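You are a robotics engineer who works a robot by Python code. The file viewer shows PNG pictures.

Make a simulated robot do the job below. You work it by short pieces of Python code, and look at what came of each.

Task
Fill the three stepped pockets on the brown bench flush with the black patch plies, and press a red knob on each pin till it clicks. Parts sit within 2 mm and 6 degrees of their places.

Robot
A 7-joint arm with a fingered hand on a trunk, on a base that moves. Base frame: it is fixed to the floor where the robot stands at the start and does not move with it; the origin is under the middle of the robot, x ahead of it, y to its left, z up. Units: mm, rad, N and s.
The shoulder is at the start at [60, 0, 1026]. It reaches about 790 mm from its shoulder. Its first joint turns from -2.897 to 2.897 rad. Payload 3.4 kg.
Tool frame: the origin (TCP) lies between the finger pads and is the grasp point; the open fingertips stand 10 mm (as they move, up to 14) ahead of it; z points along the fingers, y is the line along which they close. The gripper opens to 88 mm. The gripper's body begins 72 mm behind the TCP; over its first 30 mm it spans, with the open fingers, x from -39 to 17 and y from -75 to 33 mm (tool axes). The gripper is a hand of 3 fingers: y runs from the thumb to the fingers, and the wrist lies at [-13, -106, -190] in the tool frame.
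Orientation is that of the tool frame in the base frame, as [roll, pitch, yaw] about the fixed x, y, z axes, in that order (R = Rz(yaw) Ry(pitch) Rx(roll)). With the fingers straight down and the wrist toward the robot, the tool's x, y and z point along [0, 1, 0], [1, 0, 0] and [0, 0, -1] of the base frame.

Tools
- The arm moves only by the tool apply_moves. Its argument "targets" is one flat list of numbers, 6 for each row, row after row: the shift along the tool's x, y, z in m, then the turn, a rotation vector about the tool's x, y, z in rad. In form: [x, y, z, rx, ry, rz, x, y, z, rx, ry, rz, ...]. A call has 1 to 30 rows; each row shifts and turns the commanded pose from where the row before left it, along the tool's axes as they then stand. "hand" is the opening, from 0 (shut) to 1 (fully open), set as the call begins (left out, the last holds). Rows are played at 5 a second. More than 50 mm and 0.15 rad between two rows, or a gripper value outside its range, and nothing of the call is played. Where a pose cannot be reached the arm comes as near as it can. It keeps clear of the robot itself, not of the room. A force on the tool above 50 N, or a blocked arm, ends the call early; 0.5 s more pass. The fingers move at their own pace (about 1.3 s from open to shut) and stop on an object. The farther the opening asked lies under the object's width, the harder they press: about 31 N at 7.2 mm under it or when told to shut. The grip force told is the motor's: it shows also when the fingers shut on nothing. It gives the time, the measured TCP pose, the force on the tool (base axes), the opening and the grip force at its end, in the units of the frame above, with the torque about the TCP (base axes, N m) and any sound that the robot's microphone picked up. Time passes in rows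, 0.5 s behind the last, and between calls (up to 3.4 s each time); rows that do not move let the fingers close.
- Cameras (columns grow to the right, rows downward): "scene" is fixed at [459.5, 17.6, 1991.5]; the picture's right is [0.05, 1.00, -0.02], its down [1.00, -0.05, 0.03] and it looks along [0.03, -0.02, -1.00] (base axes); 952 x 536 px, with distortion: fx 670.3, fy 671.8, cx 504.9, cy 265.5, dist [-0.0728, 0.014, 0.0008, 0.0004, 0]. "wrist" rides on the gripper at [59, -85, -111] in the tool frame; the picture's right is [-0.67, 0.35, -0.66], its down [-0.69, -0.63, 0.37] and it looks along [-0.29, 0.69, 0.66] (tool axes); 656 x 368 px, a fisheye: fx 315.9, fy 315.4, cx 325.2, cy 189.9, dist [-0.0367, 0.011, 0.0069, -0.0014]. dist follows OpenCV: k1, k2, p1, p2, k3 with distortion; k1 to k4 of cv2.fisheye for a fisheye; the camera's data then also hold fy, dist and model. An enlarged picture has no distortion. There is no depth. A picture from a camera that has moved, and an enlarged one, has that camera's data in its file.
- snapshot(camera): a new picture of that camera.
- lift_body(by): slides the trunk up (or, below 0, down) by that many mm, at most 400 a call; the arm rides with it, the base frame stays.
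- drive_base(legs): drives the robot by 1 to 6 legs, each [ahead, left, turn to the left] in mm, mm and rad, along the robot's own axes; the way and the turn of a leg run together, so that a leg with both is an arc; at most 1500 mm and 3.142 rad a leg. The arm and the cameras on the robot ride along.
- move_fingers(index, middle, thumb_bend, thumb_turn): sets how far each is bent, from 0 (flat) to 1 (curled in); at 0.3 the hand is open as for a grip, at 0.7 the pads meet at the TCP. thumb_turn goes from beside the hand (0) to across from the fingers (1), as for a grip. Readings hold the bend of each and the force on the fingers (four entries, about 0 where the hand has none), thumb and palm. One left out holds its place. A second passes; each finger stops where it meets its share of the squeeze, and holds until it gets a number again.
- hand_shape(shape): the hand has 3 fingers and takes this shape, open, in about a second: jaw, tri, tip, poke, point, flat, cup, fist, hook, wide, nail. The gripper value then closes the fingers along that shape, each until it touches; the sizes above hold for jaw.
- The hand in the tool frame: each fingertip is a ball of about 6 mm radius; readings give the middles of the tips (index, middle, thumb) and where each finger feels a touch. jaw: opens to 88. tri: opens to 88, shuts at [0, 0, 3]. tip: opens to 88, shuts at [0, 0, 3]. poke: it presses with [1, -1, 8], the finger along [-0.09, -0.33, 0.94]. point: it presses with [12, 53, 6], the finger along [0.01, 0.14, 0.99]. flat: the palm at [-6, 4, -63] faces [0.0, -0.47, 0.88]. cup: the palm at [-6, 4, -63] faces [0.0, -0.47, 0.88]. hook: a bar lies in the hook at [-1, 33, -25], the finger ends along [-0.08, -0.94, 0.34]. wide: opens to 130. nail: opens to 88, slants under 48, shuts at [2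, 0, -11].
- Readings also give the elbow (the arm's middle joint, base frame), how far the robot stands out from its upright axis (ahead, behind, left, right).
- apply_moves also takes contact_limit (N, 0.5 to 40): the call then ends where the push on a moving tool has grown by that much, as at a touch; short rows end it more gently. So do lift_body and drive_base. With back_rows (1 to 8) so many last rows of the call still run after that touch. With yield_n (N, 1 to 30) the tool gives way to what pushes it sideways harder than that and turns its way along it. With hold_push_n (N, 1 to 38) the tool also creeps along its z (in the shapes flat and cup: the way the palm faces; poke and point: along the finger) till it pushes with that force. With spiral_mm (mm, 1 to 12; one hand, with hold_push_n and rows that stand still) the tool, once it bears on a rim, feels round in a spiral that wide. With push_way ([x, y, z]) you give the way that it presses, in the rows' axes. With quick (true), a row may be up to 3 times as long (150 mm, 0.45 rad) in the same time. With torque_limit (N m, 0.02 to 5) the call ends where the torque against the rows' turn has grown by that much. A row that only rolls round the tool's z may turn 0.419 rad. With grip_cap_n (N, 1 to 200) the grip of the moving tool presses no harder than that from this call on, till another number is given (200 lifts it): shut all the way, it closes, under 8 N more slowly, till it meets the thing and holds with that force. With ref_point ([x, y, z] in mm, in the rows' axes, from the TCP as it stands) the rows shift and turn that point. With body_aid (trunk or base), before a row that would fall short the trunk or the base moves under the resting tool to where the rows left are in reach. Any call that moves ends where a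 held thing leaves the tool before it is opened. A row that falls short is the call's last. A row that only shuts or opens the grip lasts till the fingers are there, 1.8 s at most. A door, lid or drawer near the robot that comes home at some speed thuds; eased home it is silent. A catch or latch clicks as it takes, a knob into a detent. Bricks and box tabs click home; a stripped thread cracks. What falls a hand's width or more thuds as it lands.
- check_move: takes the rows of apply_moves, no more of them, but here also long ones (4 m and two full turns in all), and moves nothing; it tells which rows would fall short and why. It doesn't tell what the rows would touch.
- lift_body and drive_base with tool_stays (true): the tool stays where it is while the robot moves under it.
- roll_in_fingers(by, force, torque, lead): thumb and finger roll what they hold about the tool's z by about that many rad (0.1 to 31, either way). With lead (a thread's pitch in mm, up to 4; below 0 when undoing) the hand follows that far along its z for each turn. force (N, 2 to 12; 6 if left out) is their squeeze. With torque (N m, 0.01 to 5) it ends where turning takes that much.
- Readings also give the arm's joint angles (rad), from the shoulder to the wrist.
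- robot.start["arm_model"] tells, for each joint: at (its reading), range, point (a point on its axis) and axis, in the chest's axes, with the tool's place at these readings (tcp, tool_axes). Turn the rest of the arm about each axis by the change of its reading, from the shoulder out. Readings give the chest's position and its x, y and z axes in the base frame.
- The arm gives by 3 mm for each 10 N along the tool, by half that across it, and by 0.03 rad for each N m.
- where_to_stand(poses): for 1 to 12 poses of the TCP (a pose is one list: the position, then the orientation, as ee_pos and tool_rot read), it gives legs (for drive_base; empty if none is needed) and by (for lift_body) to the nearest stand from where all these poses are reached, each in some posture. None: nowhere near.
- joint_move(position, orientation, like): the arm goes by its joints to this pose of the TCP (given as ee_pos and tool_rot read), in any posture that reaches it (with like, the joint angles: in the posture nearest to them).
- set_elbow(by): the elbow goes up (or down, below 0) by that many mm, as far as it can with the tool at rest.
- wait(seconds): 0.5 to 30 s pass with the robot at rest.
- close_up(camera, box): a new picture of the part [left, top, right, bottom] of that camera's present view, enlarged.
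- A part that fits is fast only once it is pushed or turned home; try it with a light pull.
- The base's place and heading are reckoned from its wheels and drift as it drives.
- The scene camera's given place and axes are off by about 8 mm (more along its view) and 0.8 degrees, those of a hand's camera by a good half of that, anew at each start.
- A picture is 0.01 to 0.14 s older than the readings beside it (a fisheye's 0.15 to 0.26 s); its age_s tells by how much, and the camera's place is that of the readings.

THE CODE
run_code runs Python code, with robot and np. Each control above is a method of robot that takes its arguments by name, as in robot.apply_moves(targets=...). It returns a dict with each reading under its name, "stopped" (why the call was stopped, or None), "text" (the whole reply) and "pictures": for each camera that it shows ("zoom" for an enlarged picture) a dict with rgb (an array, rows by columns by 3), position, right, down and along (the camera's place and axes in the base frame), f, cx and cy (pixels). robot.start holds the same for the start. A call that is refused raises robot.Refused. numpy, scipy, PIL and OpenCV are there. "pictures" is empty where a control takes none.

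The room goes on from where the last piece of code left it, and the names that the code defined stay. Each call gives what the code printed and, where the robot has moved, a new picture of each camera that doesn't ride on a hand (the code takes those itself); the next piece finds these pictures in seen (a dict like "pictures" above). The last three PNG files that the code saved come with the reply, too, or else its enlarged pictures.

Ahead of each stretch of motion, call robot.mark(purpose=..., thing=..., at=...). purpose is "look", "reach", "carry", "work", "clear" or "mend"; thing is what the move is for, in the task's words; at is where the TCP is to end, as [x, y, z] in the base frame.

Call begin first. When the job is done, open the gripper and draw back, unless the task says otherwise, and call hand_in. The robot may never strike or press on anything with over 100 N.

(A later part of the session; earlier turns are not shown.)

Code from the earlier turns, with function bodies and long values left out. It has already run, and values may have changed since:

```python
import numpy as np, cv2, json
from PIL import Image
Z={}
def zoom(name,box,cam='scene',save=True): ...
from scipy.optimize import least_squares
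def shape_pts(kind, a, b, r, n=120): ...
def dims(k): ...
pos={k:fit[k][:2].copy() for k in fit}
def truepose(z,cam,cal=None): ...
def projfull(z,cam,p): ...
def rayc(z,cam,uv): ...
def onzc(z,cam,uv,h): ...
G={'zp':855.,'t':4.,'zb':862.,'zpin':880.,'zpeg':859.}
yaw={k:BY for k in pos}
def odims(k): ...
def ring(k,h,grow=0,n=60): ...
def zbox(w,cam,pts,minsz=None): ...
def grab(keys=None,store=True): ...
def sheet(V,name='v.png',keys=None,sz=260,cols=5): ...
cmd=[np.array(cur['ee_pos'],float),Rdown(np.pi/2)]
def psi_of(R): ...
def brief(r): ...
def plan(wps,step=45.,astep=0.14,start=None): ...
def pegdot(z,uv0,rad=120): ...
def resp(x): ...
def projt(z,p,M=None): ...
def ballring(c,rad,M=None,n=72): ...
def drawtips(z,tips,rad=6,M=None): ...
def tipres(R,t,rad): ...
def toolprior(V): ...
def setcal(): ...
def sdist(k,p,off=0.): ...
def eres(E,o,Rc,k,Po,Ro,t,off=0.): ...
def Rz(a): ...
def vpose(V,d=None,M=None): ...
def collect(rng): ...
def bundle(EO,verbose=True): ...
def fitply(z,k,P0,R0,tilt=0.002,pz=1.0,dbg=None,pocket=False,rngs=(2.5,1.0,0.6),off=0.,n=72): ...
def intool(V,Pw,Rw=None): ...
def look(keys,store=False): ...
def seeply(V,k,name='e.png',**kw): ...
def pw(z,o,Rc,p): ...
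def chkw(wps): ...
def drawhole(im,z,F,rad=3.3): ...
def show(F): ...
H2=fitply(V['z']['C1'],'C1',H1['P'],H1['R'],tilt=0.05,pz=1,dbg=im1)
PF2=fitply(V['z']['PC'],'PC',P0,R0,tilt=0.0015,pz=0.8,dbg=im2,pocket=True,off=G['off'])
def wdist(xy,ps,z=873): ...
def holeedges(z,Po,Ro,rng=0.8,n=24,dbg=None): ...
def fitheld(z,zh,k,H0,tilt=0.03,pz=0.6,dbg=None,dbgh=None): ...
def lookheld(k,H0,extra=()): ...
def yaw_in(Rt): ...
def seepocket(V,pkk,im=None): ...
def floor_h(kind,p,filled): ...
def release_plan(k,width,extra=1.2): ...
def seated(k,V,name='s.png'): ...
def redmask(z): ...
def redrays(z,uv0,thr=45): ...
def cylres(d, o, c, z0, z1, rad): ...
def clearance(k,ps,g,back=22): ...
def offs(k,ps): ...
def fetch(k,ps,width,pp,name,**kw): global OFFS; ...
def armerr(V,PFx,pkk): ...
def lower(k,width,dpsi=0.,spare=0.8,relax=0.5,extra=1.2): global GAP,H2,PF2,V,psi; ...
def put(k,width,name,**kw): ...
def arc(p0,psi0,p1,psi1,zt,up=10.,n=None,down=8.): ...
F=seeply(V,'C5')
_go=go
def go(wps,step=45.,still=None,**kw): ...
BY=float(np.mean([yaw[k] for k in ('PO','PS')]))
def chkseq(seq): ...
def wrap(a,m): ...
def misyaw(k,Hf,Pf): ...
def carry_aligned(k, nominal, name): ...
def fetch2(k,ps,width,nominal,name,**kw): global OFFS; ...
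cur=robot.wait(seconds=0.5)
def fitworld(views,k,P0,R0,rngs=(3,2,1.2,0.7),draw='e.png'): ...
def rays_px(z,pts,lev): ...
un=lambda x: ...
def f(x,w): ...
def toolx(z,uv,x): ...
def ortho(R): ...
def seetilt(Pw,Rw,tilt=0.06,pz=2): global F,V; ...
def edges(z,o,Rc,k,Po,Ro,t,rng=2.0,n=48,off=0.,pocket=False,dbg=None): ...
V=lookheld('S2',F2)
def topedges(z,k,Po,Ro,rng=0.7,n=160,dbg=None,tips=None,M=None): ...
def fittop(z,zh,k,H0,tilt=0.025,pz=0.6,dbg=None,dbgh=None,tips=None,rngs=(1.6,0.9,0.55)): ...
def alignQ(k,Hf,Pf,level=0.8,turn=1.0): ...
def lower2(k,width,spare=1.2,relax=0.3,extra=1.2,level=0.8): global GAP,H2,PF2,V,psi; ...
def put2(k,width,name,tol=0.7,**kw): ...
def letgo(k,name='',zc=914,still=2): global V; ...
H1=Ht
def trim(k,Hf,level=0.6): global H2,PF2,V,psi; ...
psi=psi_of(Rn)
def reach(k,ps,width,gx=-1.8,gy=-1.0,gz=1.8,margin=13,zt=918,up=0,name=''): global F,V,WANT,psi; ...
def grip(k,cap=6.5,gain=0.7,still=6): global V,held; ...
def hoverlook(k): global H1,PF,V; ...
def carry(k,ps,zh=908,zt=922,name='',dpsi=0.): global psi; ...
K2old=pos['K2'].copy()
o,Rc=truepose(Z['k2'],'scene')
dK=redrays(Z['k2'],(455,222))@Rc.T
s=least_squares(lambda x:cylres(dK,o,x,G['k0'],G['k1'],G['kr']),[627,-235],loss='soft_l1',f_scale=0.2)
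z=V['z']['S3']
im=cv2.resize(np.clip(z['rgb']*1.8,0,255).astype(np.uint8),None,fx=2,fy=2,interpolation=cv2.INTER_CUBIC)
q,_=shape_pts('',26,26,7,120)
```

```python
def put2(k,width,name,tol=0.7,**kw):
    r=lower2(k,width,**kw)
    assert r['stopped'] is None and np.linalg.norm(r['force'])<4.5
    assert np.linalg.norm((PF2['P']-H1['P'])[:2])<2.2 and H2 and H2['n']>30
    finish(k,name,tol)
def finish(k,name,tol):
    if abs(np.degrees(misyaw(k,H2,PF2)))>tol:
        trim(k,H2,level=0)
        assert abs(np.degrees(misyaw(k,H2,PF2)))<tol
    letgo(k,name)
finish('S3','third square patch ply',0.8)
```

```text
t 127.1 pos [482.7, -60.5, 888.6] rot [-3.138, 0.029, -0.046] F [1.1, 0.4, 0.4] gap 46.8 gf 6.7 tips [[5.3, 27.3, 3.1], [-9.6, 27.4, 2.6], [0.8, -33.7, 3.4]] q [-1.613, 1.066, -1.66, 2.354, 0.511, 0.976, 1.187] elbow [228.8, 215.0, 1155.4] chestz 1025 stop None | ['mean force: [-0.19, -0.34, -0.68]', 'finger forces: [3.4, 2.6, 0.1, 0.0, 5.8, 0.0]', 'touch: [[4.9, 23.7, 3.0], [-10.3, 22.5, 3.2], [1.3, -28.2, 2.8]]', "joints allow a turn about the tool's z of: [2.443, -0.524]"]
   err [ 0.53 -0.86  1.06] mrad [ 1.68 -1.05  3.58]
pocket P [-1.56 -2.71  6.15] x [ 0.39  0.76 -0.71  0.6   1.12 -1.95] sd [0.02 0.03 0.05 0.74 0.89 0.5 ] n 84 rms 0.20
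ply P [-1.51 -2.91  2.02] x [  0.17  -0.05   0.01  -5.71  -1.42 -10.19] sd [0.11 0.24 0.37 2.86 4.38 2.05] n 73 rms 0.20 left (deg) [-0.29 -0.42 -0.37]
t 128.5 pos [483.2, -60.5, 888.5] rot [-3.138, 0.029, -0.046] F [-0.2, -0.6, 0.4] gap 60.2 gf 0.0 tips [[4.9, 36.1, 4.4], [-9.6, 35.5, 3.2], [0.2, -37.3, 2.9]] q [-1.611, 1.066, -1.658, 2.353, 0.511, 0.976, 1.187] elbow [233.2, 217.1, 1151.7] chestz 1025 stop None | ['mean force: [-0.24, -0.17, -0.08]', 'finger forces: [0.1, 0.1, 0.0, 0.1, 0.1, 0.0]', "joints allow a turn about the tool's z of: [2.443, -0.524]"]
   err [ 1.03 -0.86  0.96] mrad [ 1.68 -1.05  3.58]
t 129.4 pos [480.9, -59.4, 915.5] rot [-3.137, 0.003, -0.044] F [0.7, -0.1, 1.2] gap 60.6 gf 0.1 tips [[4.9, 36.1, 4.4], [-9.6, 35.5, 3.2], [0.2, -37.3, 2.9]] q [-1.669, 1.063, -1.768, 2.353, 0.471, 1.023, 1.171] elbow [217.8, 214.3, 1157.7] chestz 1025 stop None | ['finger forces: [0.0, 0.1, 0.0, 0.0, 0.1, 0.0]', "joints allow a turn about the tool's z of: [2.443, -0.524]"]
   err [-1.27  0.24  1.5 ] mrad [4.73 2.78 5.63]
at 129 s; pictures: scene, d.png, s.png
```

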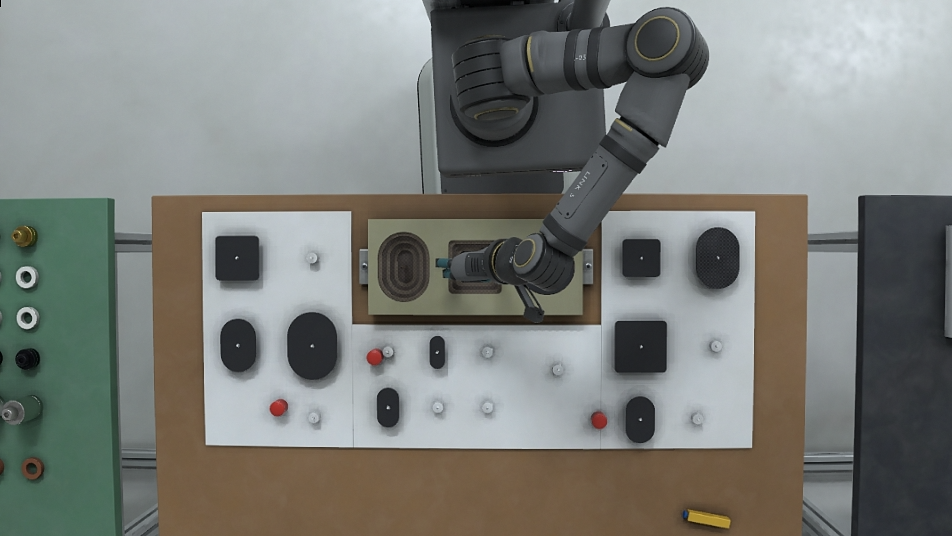

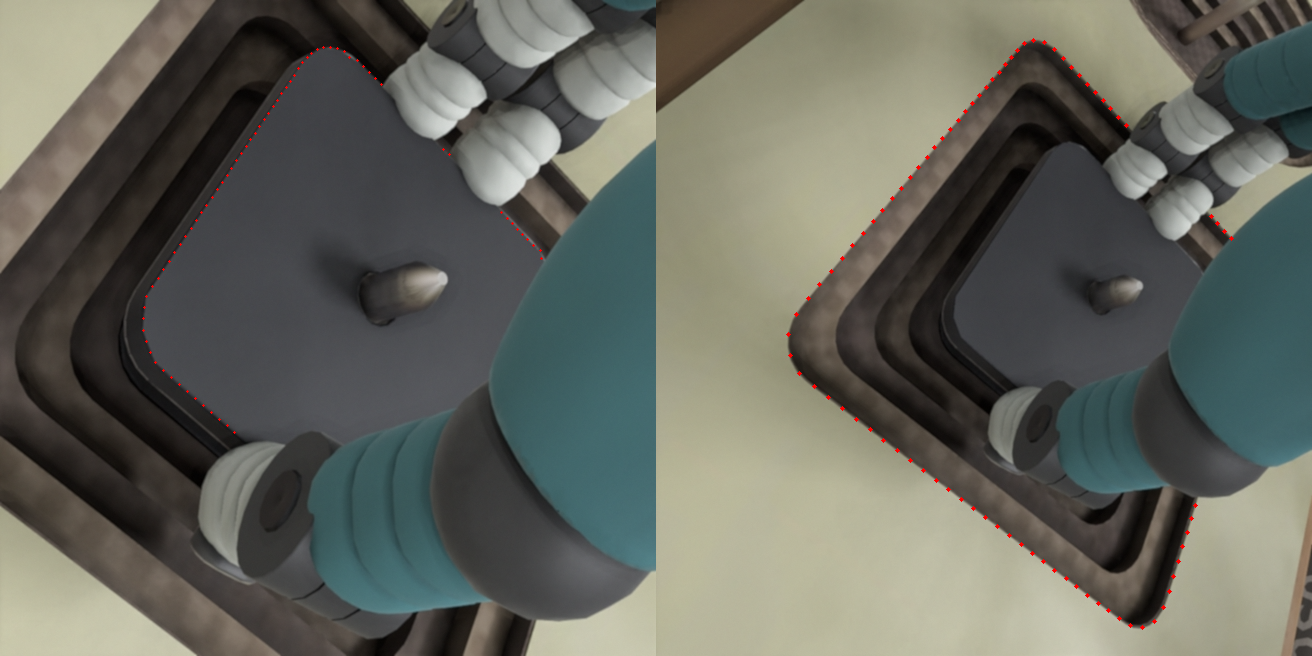

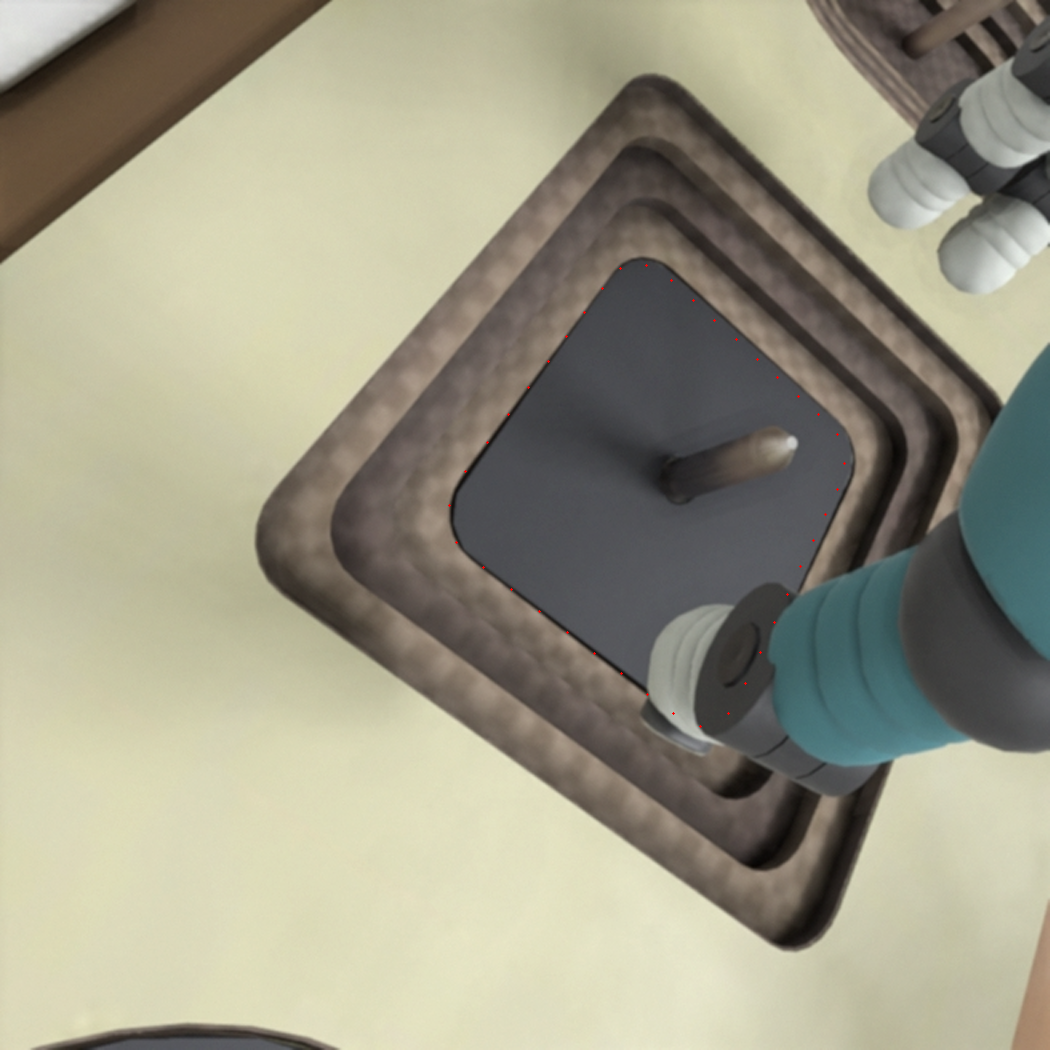

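```python
def seated(k,V,name='s.png'):
    pkk='P'+k[0];z=V['z'][pkk];im=z['rgb'].copy()
    P0,R0=intool(V,np.r_[pos[pkk],G['zb']],Rz(yaw[pkk]))
    PFs=fitply(z,pkk,P0,R0,tilt=0.005,pz=3,pocket=True,off=G['off'],n=120,rngs=(4,3,2,1,0.6),dbg=im)
    i=int(k[1]);P0=PFs['P']+PFs['R']@np.array([0,0,-4.*(6-i)])
    T=fittop(z,None,k,dict(P=P0,R=PFs['R']),tilt=0.03,pz=2,rngs=(1.5,0.9,0.6))
    print('rim',show(PFs));print('ply against its place: shift',T['R'].T@(T['P']-P0),'deg',np.degrees(T['x'][3:]/1000),'n',T['n'],'sd',T['sd'])
    a,b,r_=dims(k);q,nn=shape_pts('',a,b,r_-1e-6,60)
    im=cv2.resize(np.clip(im*1.25,0,255).astype(np.uint8),None,fx=1.6,fy=1.6,interpolation=cv2.INTER_CUBIC)
    for u,v in (projt(z,np.c_[q,np.zeros(len(q))]@PFs['R'].T+P0)+0.5)*1.6-0.5: cv2.circle(im,(int(round(u)),int(round(v))),1,(255,255,0),-1)
    Image.fromarray(im).save(name)
seated('S3',V)
```

```text
rim P [-1.22 -2.91 29.56] x [-0.69  0.07 -4.18  0.94  0.12  1.55] sd [0.02 0.03 0.06 0.89 1.22 0.58] n 98 rms 0.14
ply against its place: shift [0.65 0.51 1.74] deg [ 0.11 -1.16  1.12] n 129 sd [0.09 0.14 0.28 3.71 2.65 1.56]
at 129 s; pictures: s.png
```

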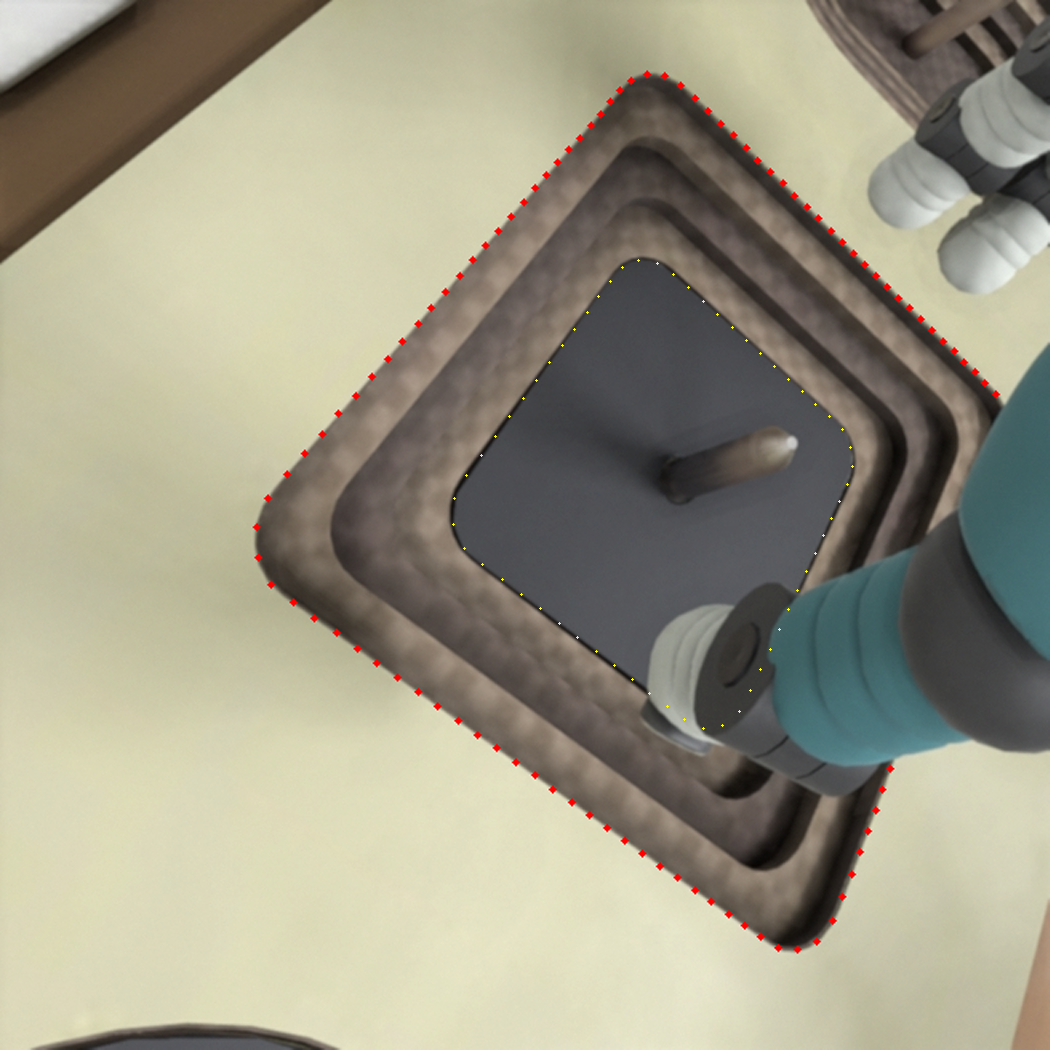

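```python
def seated(k,V,name='s.png'):
    pkk='P'+k[0];z=V['z'][pkk];im=z['rgb'].copy()
    P0,R0=intool(V,np.r_[pos[pkk],G['zb']],Rz(yaw[pkk]))
    PFs=fitply(z,pkk,P0,R0,tilt=0.005,pz=3,pocket=True,off=G['off'],n=120,rngs=(4,3,2,1,0.6))
    i=int(k[1]);P0=PFs['P']+PFs['R']@np.array([0,0,-4.*(6-i)])
    T=fittop(z,None,k,dict(P=P0,R=PFs['R']),tilt=0.001,pz=0.02,rngs=(2.5,1.2,0.8))
    print('rim',show(PFs))
    if T: print('ply against its place, if flush: shift',PFs['R'].T@(T['P']-P0),'turn %.2f'%np.degrees(T['x'][5]/1000),'n',T['n'],'rms %.2f'%T['rms'])
    a,b,r_=dims(k);q,nn=shape_pts('',a,b,r_-1e-6,60)
    im=cv2.resize(np.clip(im*1.25,0,255).astype(np.uint8),None,fx=1.6,fy=1.6,interpolation=cv2.INTER_CUBIC)
    for u,v in (projt(z,np.c_[q,np.zeros(len(q))]@PFs['R'].T+P0)+0.5)*1.6-0.5: cv2.circle(im,(int(round(u)),int(round(v))),1,(255,255,0),-1)
    Image.fromarray(im).save(name)
seated('S3',V)
def letgo(k,name='',zc=914,still=2):
    global V
    robot.mark(purpose='clear',thing=name,at=[float(cmd[0][0]),float(cmd[0][1]),float(zc)])
    go([],still=still,hand=min(1,GAP/(130 if cur['shape']=='wide' else 88)))
    go([(*(cmd[0]+[0,0,8]),cmd[1]),(*cmd[0][:2],zc,psi)],still=2)
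    V=look(['P'+k[0]],False);seated(k,V)
def fetch2(k,ps,width,nominal,name,cap=7.5,**kw):
    reach(k,ps,width,name=name,**kw)
    assert np.abs(F['P']-WANT).max()<3.5 and F['n']>25
    grip(k,cap=cap)
    assert cur['gripper_force']>5 and width-13<cur['finger_gap']<width+3
    carry_aligned(k,nominal,name)
fetch2('S4',BY,64,BY,'fourth square patch ply')
zoom('chk',[396,222,554,311],save=False);
```

```text
rim P [-1.22 -2.91 29.56] x [-0.69  0.07 -4.18  0.94  0.12  1.55] sd [0.02 0.03 0.06 0.89 1.22 0.58] n 98 rms 0.14
ply against its place, if flush: shift [ 0.08 -0.3   0.01] turn 1.31 n 129 rms 0.93
t 132.0 pos [482.7, 223.9, 873.3] rot [-3.141, 0.001, -0.053] F [-1.2, -0.6, -0.4] gap 77.1 gf 0.1 tips [[5.0, 45.5, 4.2], [-9.9, 44.0, 3.9], [0.7, -45.1, 2.8]] q [-1.817, 1.304, -1.477, 1.665, 0.686, 1.618, 1.827] elbow [176.7, 239.2, 1090.7] chestz 1024 stop None | ['mean force: [0.24, -0.6, -0.26]', 'finger forces: [0.0, 0.1, 0.0, 0.0, 0.0, 0.1]', "joints allow a turn about the tool's z of: [1.396, -0.175]"]
   err [ 1.24  0.8  -0.35] mrad [ 0.64  0.97 -1.55]
S4 in tool [-1.69 -0.04  1.36] shift [ 0.92  1.24 -0.53  0.93  0.1   3.03] sd [0.1  0.08 0.12 1.62 1.8  2.78] n 22 rms 0.16
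top P [-1.33 -0.34  1.02] x [ 0.36 -0.3  -0.34  1.64  1.78 -1.92] sd [0.04 0.07 0.11 1.32 1.45 1.11] n 97 rms 0.19
pose z 1.9 fused [-1.61  0.03  1.54] to correct [ 0.19  1.03 -0.26] yaw -0.08
t 134.4 pos [482.8, 223.9, 873.3] rot [-3.141, 0.001, -0.053] F [-0.2, -0.2, 0.3] gap 58.9 gf 7.0 tips [[4.4, 34.8, 2.7], [-9.1, 35.0, 1.6], [0.6, -37.4, 3.6]] q [-1.817, 1.304, -1.477, 1.665, 0.686, 1.618, 1.827] elbow [176.7, 239.2, 1090.7] chestz 1024 stop None | ['mean force: [-0.06, -0.11, 0.08]', 'finger forces: [4.0, 3.3, 0.0, 0.0, 7.3, 0.1]', 'touch: [[5.2, 32.1, 2.7], [-9.7, 30.9, 2.9], [-0.3, -32.1, 2.7]]', "joints allow a turn about the tool's z of: [1.396, -0.175]"]
   err [ 1.34  0.8  -0.35] mrad [ 0.64  0.97 -1.55]
held P [-1.52 -0.86  0.65] x [  0.09  -0.9   -0.89   1.39 -12.48  -9.91] sd [0.07 0.07 0.12 1.93 2.32 2.22] n 37 rms 0.27 
     P [-1.23 -1.15  0.35] x [ 0.29 -0.29 -0.29  1.04  3.62 -3.07] sd [0.04 0.07 0.12 1.65 2.11 1.13] n 78 rms 0.18
turn in hand 0.66 deg
t 137.0 pos [482.7, -57.1, 909.0] rot [3.141, -0.002, -0.044] F [0.7, -0.2, -0.4] gap 58.8 gf 7.3 tips [[4.4, 34.8, 2.7], [-9.1, 35.0, 1.6], [0.3, -37.4, 2.8]] q [-1.676, 1.049, -1.747, 2.354, 0.456, 1.007, 1.208] elbow [217.7, 213.4, 1156.1] chestz 1024 stop None | ['mean force: [-0.04, 0.16, -0.61]', 'finger forces: [4.1, 3.2, 0.1, 0.1, 7.4, 0.1]', 'touch: [[4.4, 30.8, 2.9], [-9.8, 31.3, 3.5], [0.8, -33.0, 3.2]]', "joints allow a turn about the tool's z of: [2.443, -0.524]"]
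   err [0.95 0.85 1.  ] mrad [-0.68 -1.97 -4.  ]
ply P [-1.08 -1.18  0.58] x [  0.29  -0.25  -0.32   2.39  19.67 -21.24] sd [0.05 0.07 0.1  1.55 2.04 1.34] n 79 rms 0.37 nh 22
pocket P [-1.43 -0.19 27.19] x [ 1.02  0.9  -0.99  0.19 -0.41 -0.14] sd [0.02 0.03 0.06 1.04 1.11 0.57] n 73 rms 0.23
pin - hole (base) [ -0.34  -1.02 -26.61] turn needed [ 0.14 -0.76 -0.77]
left over the pin 0.77 deg (sd 0.08)
at 137 s; pictures: scene, s.png, g.png, e.png
```

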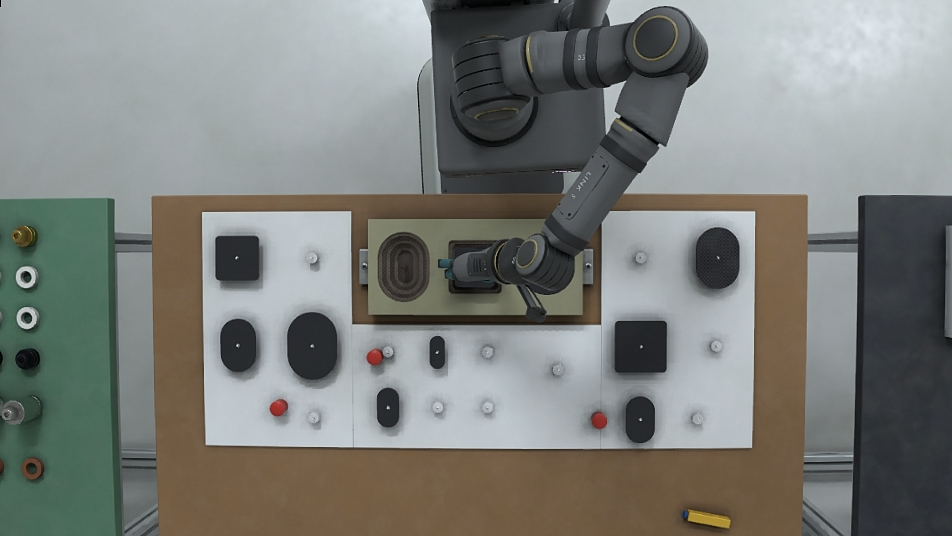

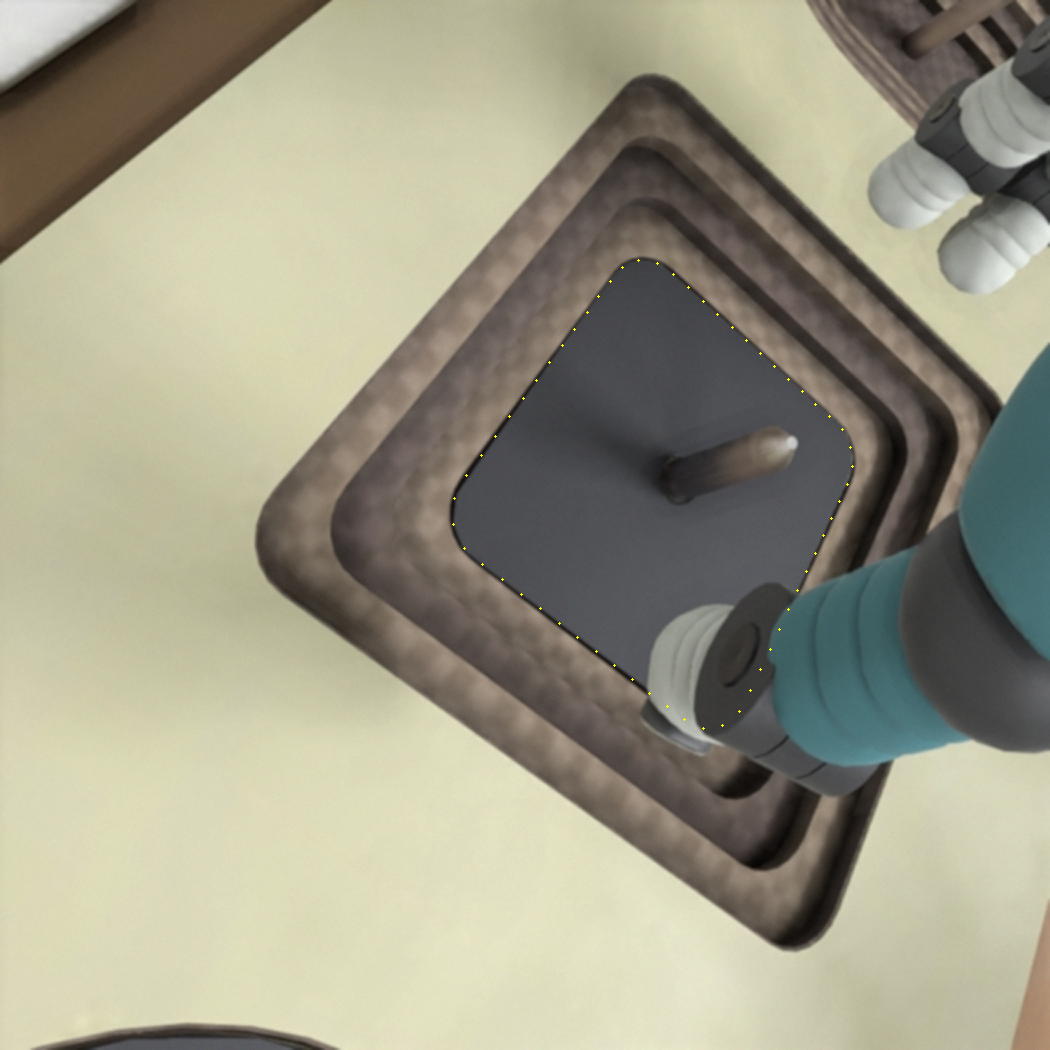

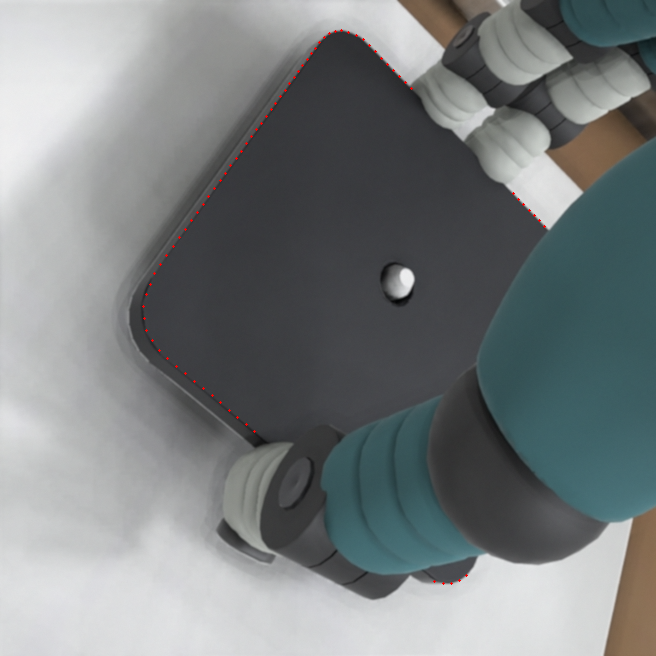

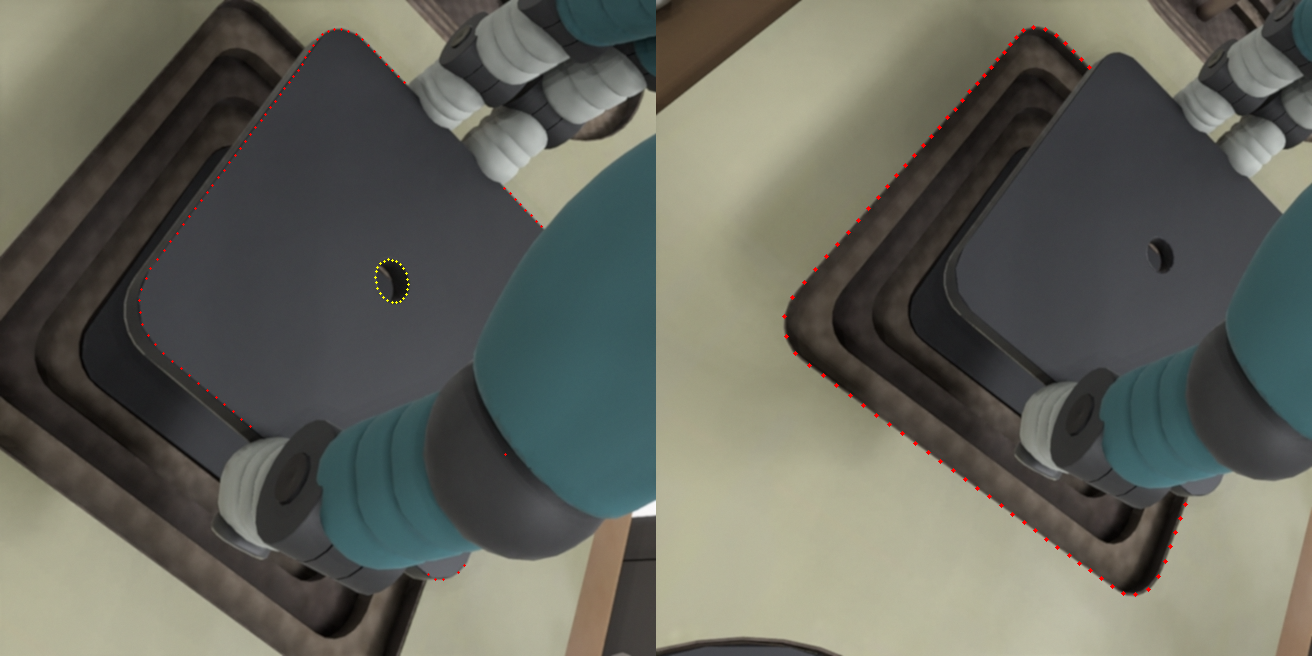

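```python
OFFP=np.array([0.6,0.0,0.3])
put2('S4',64,'fourth square patch ply',tol=0.55,level=0.5,spare=0.8)
```

```text
turn by (deg, tool axes) [ 0.14 -0.76 -0.77]
gap 68.8 tcp over block 8.2
t 138.6 pos [482.9, -58.5, 889.6] rot [3.135, -0.002, -0.022] F [-1.0, 1.7, -0.3] gap 59.0 gf 7.6 tips [[4.4, 34.8, 2.7], [-9.1, 35.0, 1.6], [-0.4, -37.0, 2.5]] q [-1.66, 1.047, -1.681, 2.382, 0.49, 0.939, 1.21] elbow [221.6, 216.0, 1155.1] chestz 1024 stop None | ['finger forces: [3.5, 3.1, 0.0, 0.0, 7.6, 0.1]', 'touch: [[4.8, 30.7, 3.1], [-9.0, 31.0, 2.9], [-0.3, -33.6, 2.0]]', "joints allow a turn about the tool's z of: [2.618, -0.349]"]
   err [ 1.51  0.15 -0.21] mrad [-6.64 -1.84  4.59]
pocket P [-1.19 -1.82  8.85] x [1.25 0.3  0.29 0.02 1.02 0.51] sd [0.02 0.03 0.05 0.71 0.92 0.52] n 85 rms 0.25
ply P [-1.03 -1.54  0.21] x [ 0.05 -0.36 -0.37 -4.84  4.56  0.58] sd [0.05 0.07 0.11 1.55 2.3  1.16] n 79 rms 0.21 left (deg) [ 0.59 -0.55  0.4 ]
arm err S4 [0.59 0.99 0.44] [0.71 0.1  0.3 ]
t 140.3 pos [482.8, -58.9, 890.0] rot [3.135, -0.003, -0.022] F [1.2, 1.1, 2.1] gap 68.6 gf 0.1 tips [[4.7, 38.1, 4.0], [-9.3, 39.5, 2.7], [0.1, -40.5, 1.7]] q [-1.662, 1.047, -1.684, 2.384, 0.49, 0.937, 1.208] elbow [220.4, 212.5, 1156.6] chestz 1024 stop None | ['mean force: [-0.01, 0.27, 0.52]', 'finger forces: [2.0, 0.0, 0.0, 0.0, 0.5, 0.0]', 'touch: [[5.7, 43.1, 8.7], -, [4.1, -45.8, 8.8]]', "joints allow a turn about the tool's z of: [2.618, -0.349]"]
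   err [ 1.41 -0.25  0.19] mrad [-6.66 -2.84  4.59]
t 141.2 pos [481.8, -58.7, 915.5] rot [3.137, -0.003, -0.022] F [0.7, -0.1, -0.3] gap 66.1 gf 0.0 tips [[5.0, 39.7, 3.0], [-9.3, 39.5, 2.7], [0.1, -40.5, 1.7]] q [-1.691, 1.042, -1.777, 2.361, 0.443, 1.002, 1.183] elbow [212.8, 211.6, 1160.2] chestz 1024 stop None | ['mean force: [0.01, 0.36, 0.29]', 'finger forces: [0.0, 0.0, 0.1, 0.0, 0.0, 0.1]', "joints allow a turn about the tool's z of: [2.443, -0.349]"]
   err [ 0.41 -0.05  1.5 ] mrad [-4.66 -2.89  4.59]
rim P [-1.44 -2.57 30.82] x [ 0.08  0.22 -3.53  0.88  0.44 -0.57] sd [0.02 0.03 0.07 0.89 1.3  0.6 ] n 97 rms 0.18
ply against its place, if flush: shift [-0.15 -0.03 -0.  ] turn 0.04 n 125 rms 0.47
at 141 s; pictures: scene, d.png, s.png
```

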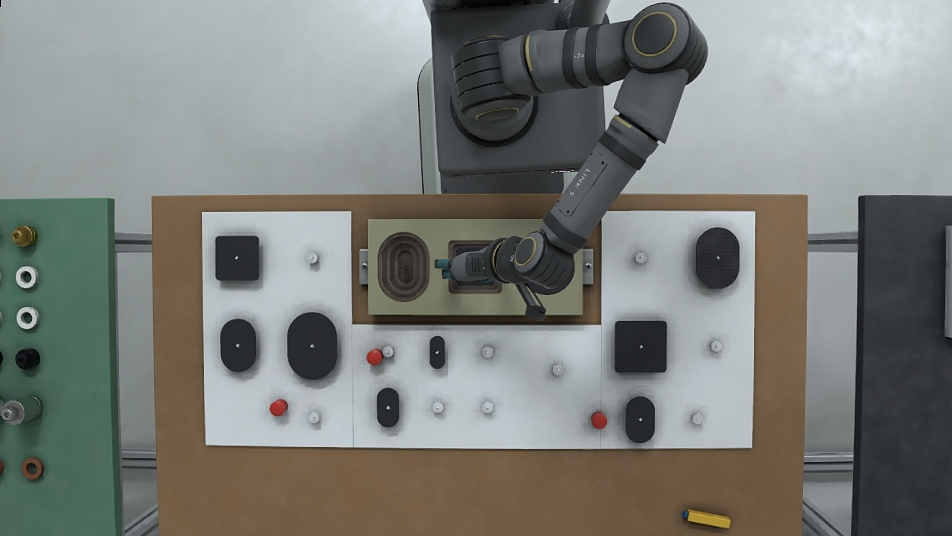

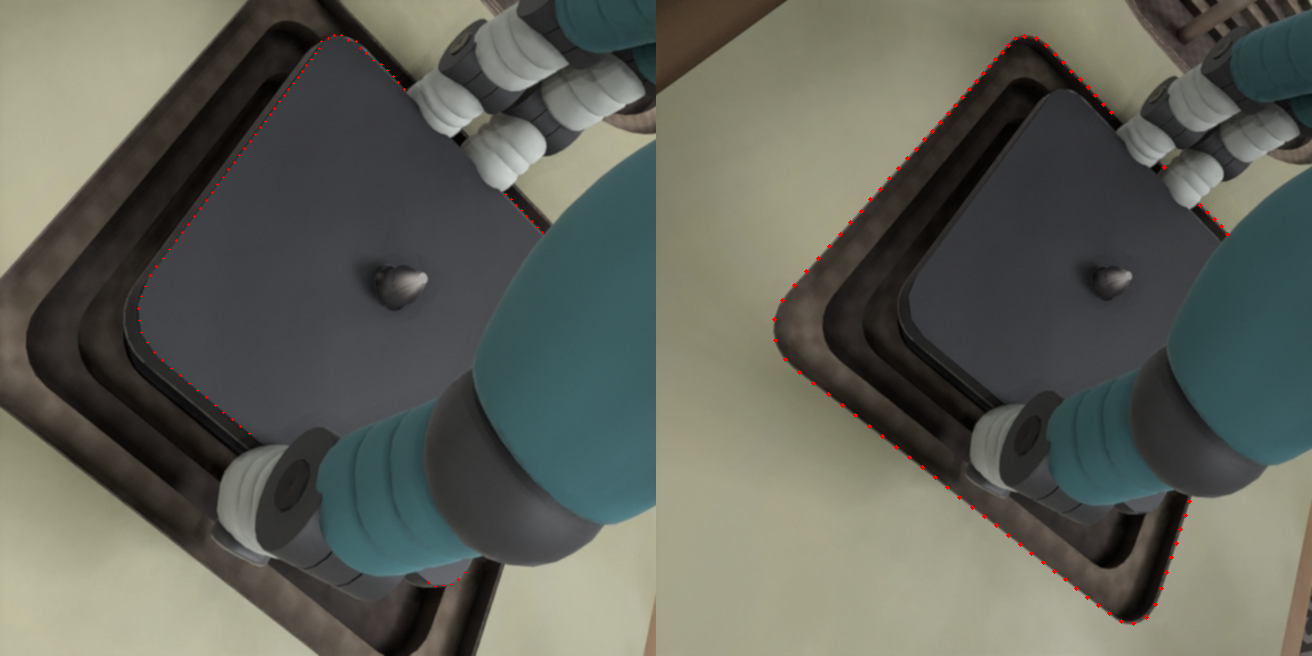

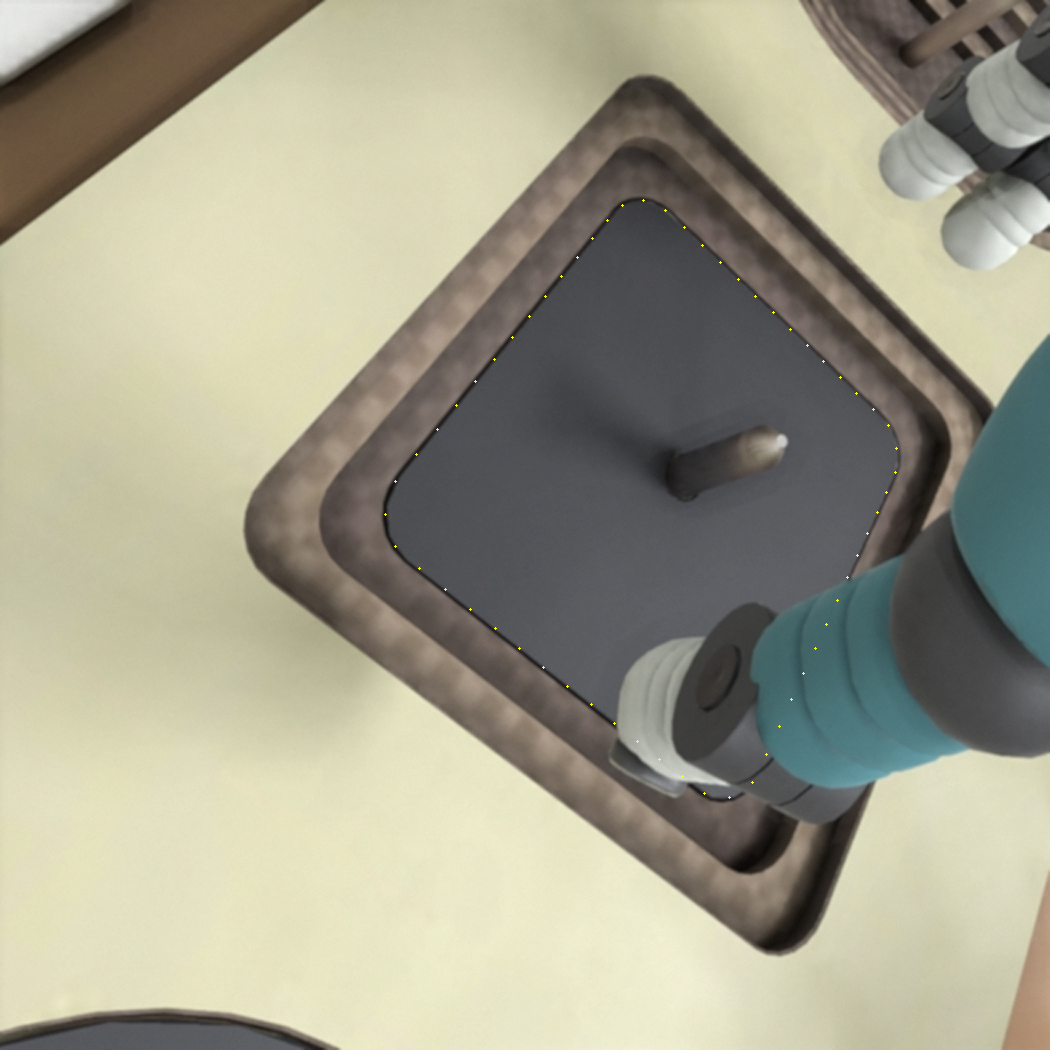

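```python
def go(wps,step=45.,still=None,**kw):
    if still is None: still=2
    if wps and still in (1,2): still+=2
    return _go(wps,step=step,still=still,**kw)
fetch2('S5',BY,76,BY,'fifth square patch ply',gz=1.4)
```

```text
t 145.4 pos [444.4, -467.6, 874.4] rot [-3.14, 0.0, -0.055] F [0.0, 0.2, 0.0] gap 88.5 gf 0.1 tips [[4.9, 49.9, 2.4], [-9.4, 49.9, 3.5], [0.3, -51.3, 1.1]] q [0.253, 0.74, -0.939, 1.744, 0.419, 0.401, 0.393] elbow [383.2, -90.2, 1201.9] chestz 1022 stop None | ['mean force: [0.15, -0.01, 0.02]', 'finger forces: [0.0, 0.0, 0.1, 0.0, 0.0, 0.0]', "joints allow a turn about the tool's z of: [1.571, -2.443]"]
   err [-1.02 -0.74  1.24] mrad [ 1.59 -0.08 -3.55]
S5 in tool [-1.35 -2.77  2.11] shift [-0.17 -0.72  0.07  1.32 -0.4   0.76] sd [0.08 0.08 0.09 1.56 1.74 2.33] n 23 rms 0.16
top P [-1.01 -3.16  1.78] x [ 0.35 -0.39 -0.34 -0.97  1.16  0.38] sd [0.03 0.05 0.07 0.94 1.25 0.84] n 110 rms 0.28
pose z 2.0 fused [-1.12 -3.01  2.  ] to correct [ 0.68 -2.01  0.6 ] yaw -0.21
t 146.9 pos [445.1, -465.2, 876.5] rot [-3.14, -0.002, -0.055] F [-0.5, -1.4, -0.5] gap 74.7 gf 7.4 tips [[5.0, 41.6, 2.7], [-9.4, 41.1, 3.0], [0.5, -42.9, 2.2]] q [0.244, 0.737, -0.946, 1.749, 0.417, 0.403, 0.396] elbow [382.7, -85.1, 1202.8] chestz 1022 stop None | ['mean force: [-0.2, -0.98, 0.17]', 'finger forces: [4.7, 2.7, 0.0, 0.0, 5.8, 0.1]', 'touch: [[4.4, 37.2, 2.8], [-10.2, 36.9, 3.9], [0.2, -39.2, 3.5]]', "joints allow a turn about the tool's z of: [1.571, -2.443]"]
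   err [-0.4   0.25  3.34] mrad [ 1.48 -2.08 -3.55]
held P [-1.38 -1.09  2.12] x [ -0.26   0.51   0.12  -5.89   3.71 -12.02] sd [0.3  0.1  0.2  3.55 9.69 9.65] n 32 rms 0.16 
     P [-1.5  -1.4   2.11] x [ -0.12  -0.31  -0.01  -8.25 -10.45  14.13] sd [0.03 0.06 0.08 1.3  1.71 0.87] n 97 rms 0.30
turn in hand -0.35 deg
t 150.7 pos [481.8, -58.2, 909.7] rot [-3.14, -0.002, -0.055] F [-0.8, -0.2, -0.6] gap 73.8 gf 7.8 tips [[4.8, 39.9, 3.1], [-9.4, 41.1, 3.0], [0.8, -44.4, 3.2]] q [-1.672, 1.045, -1.747, 2.353, 0.454, 1.012, 1.213] elbow [216.5, 210.2, 1161.8] chestz 1024 stop None | ['mean force: [0.25, -0.14, -0.31]', 'finger forces: [4.4, 1.9, 0.1, 0.0, 6.0, 0.1]', 'touch: [[4.8, 36.0, 4.0], [-8.5, 36.5, 3.1], [1.1, -40.2, 3.8]]', "joints allow a turn about the tool's z of: [2.443, -0.524]"]
   err [0.02 0.04 1.7 ] mrad [ 1.48 -2.09  2.6 ]
ply P [-0.93 -2.66  1.97] x [ 0.38 -0.28 -0.44  5.18  6.14 -5.64] sd [0.05 0.09 0.13 1.97 2.02 1.09] n 79 rms 0.60 nh 23
pocket P [-1.22 -0.51 27.82] x [-0.22  0.96 -0.9   1.02  0.35 -0.99] sd [0.02 0.03 0.08 1.12 1.18 0.57] n 66 rms 0.18
pin - hole (base) [ -0.38  -2.11 -25.86] turn needed [ 0.67 -0.52  0.01]
left over the pin -0.01 deg (sd 0.07)
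at 151 s; pictures: scene, g.png, e.png
```

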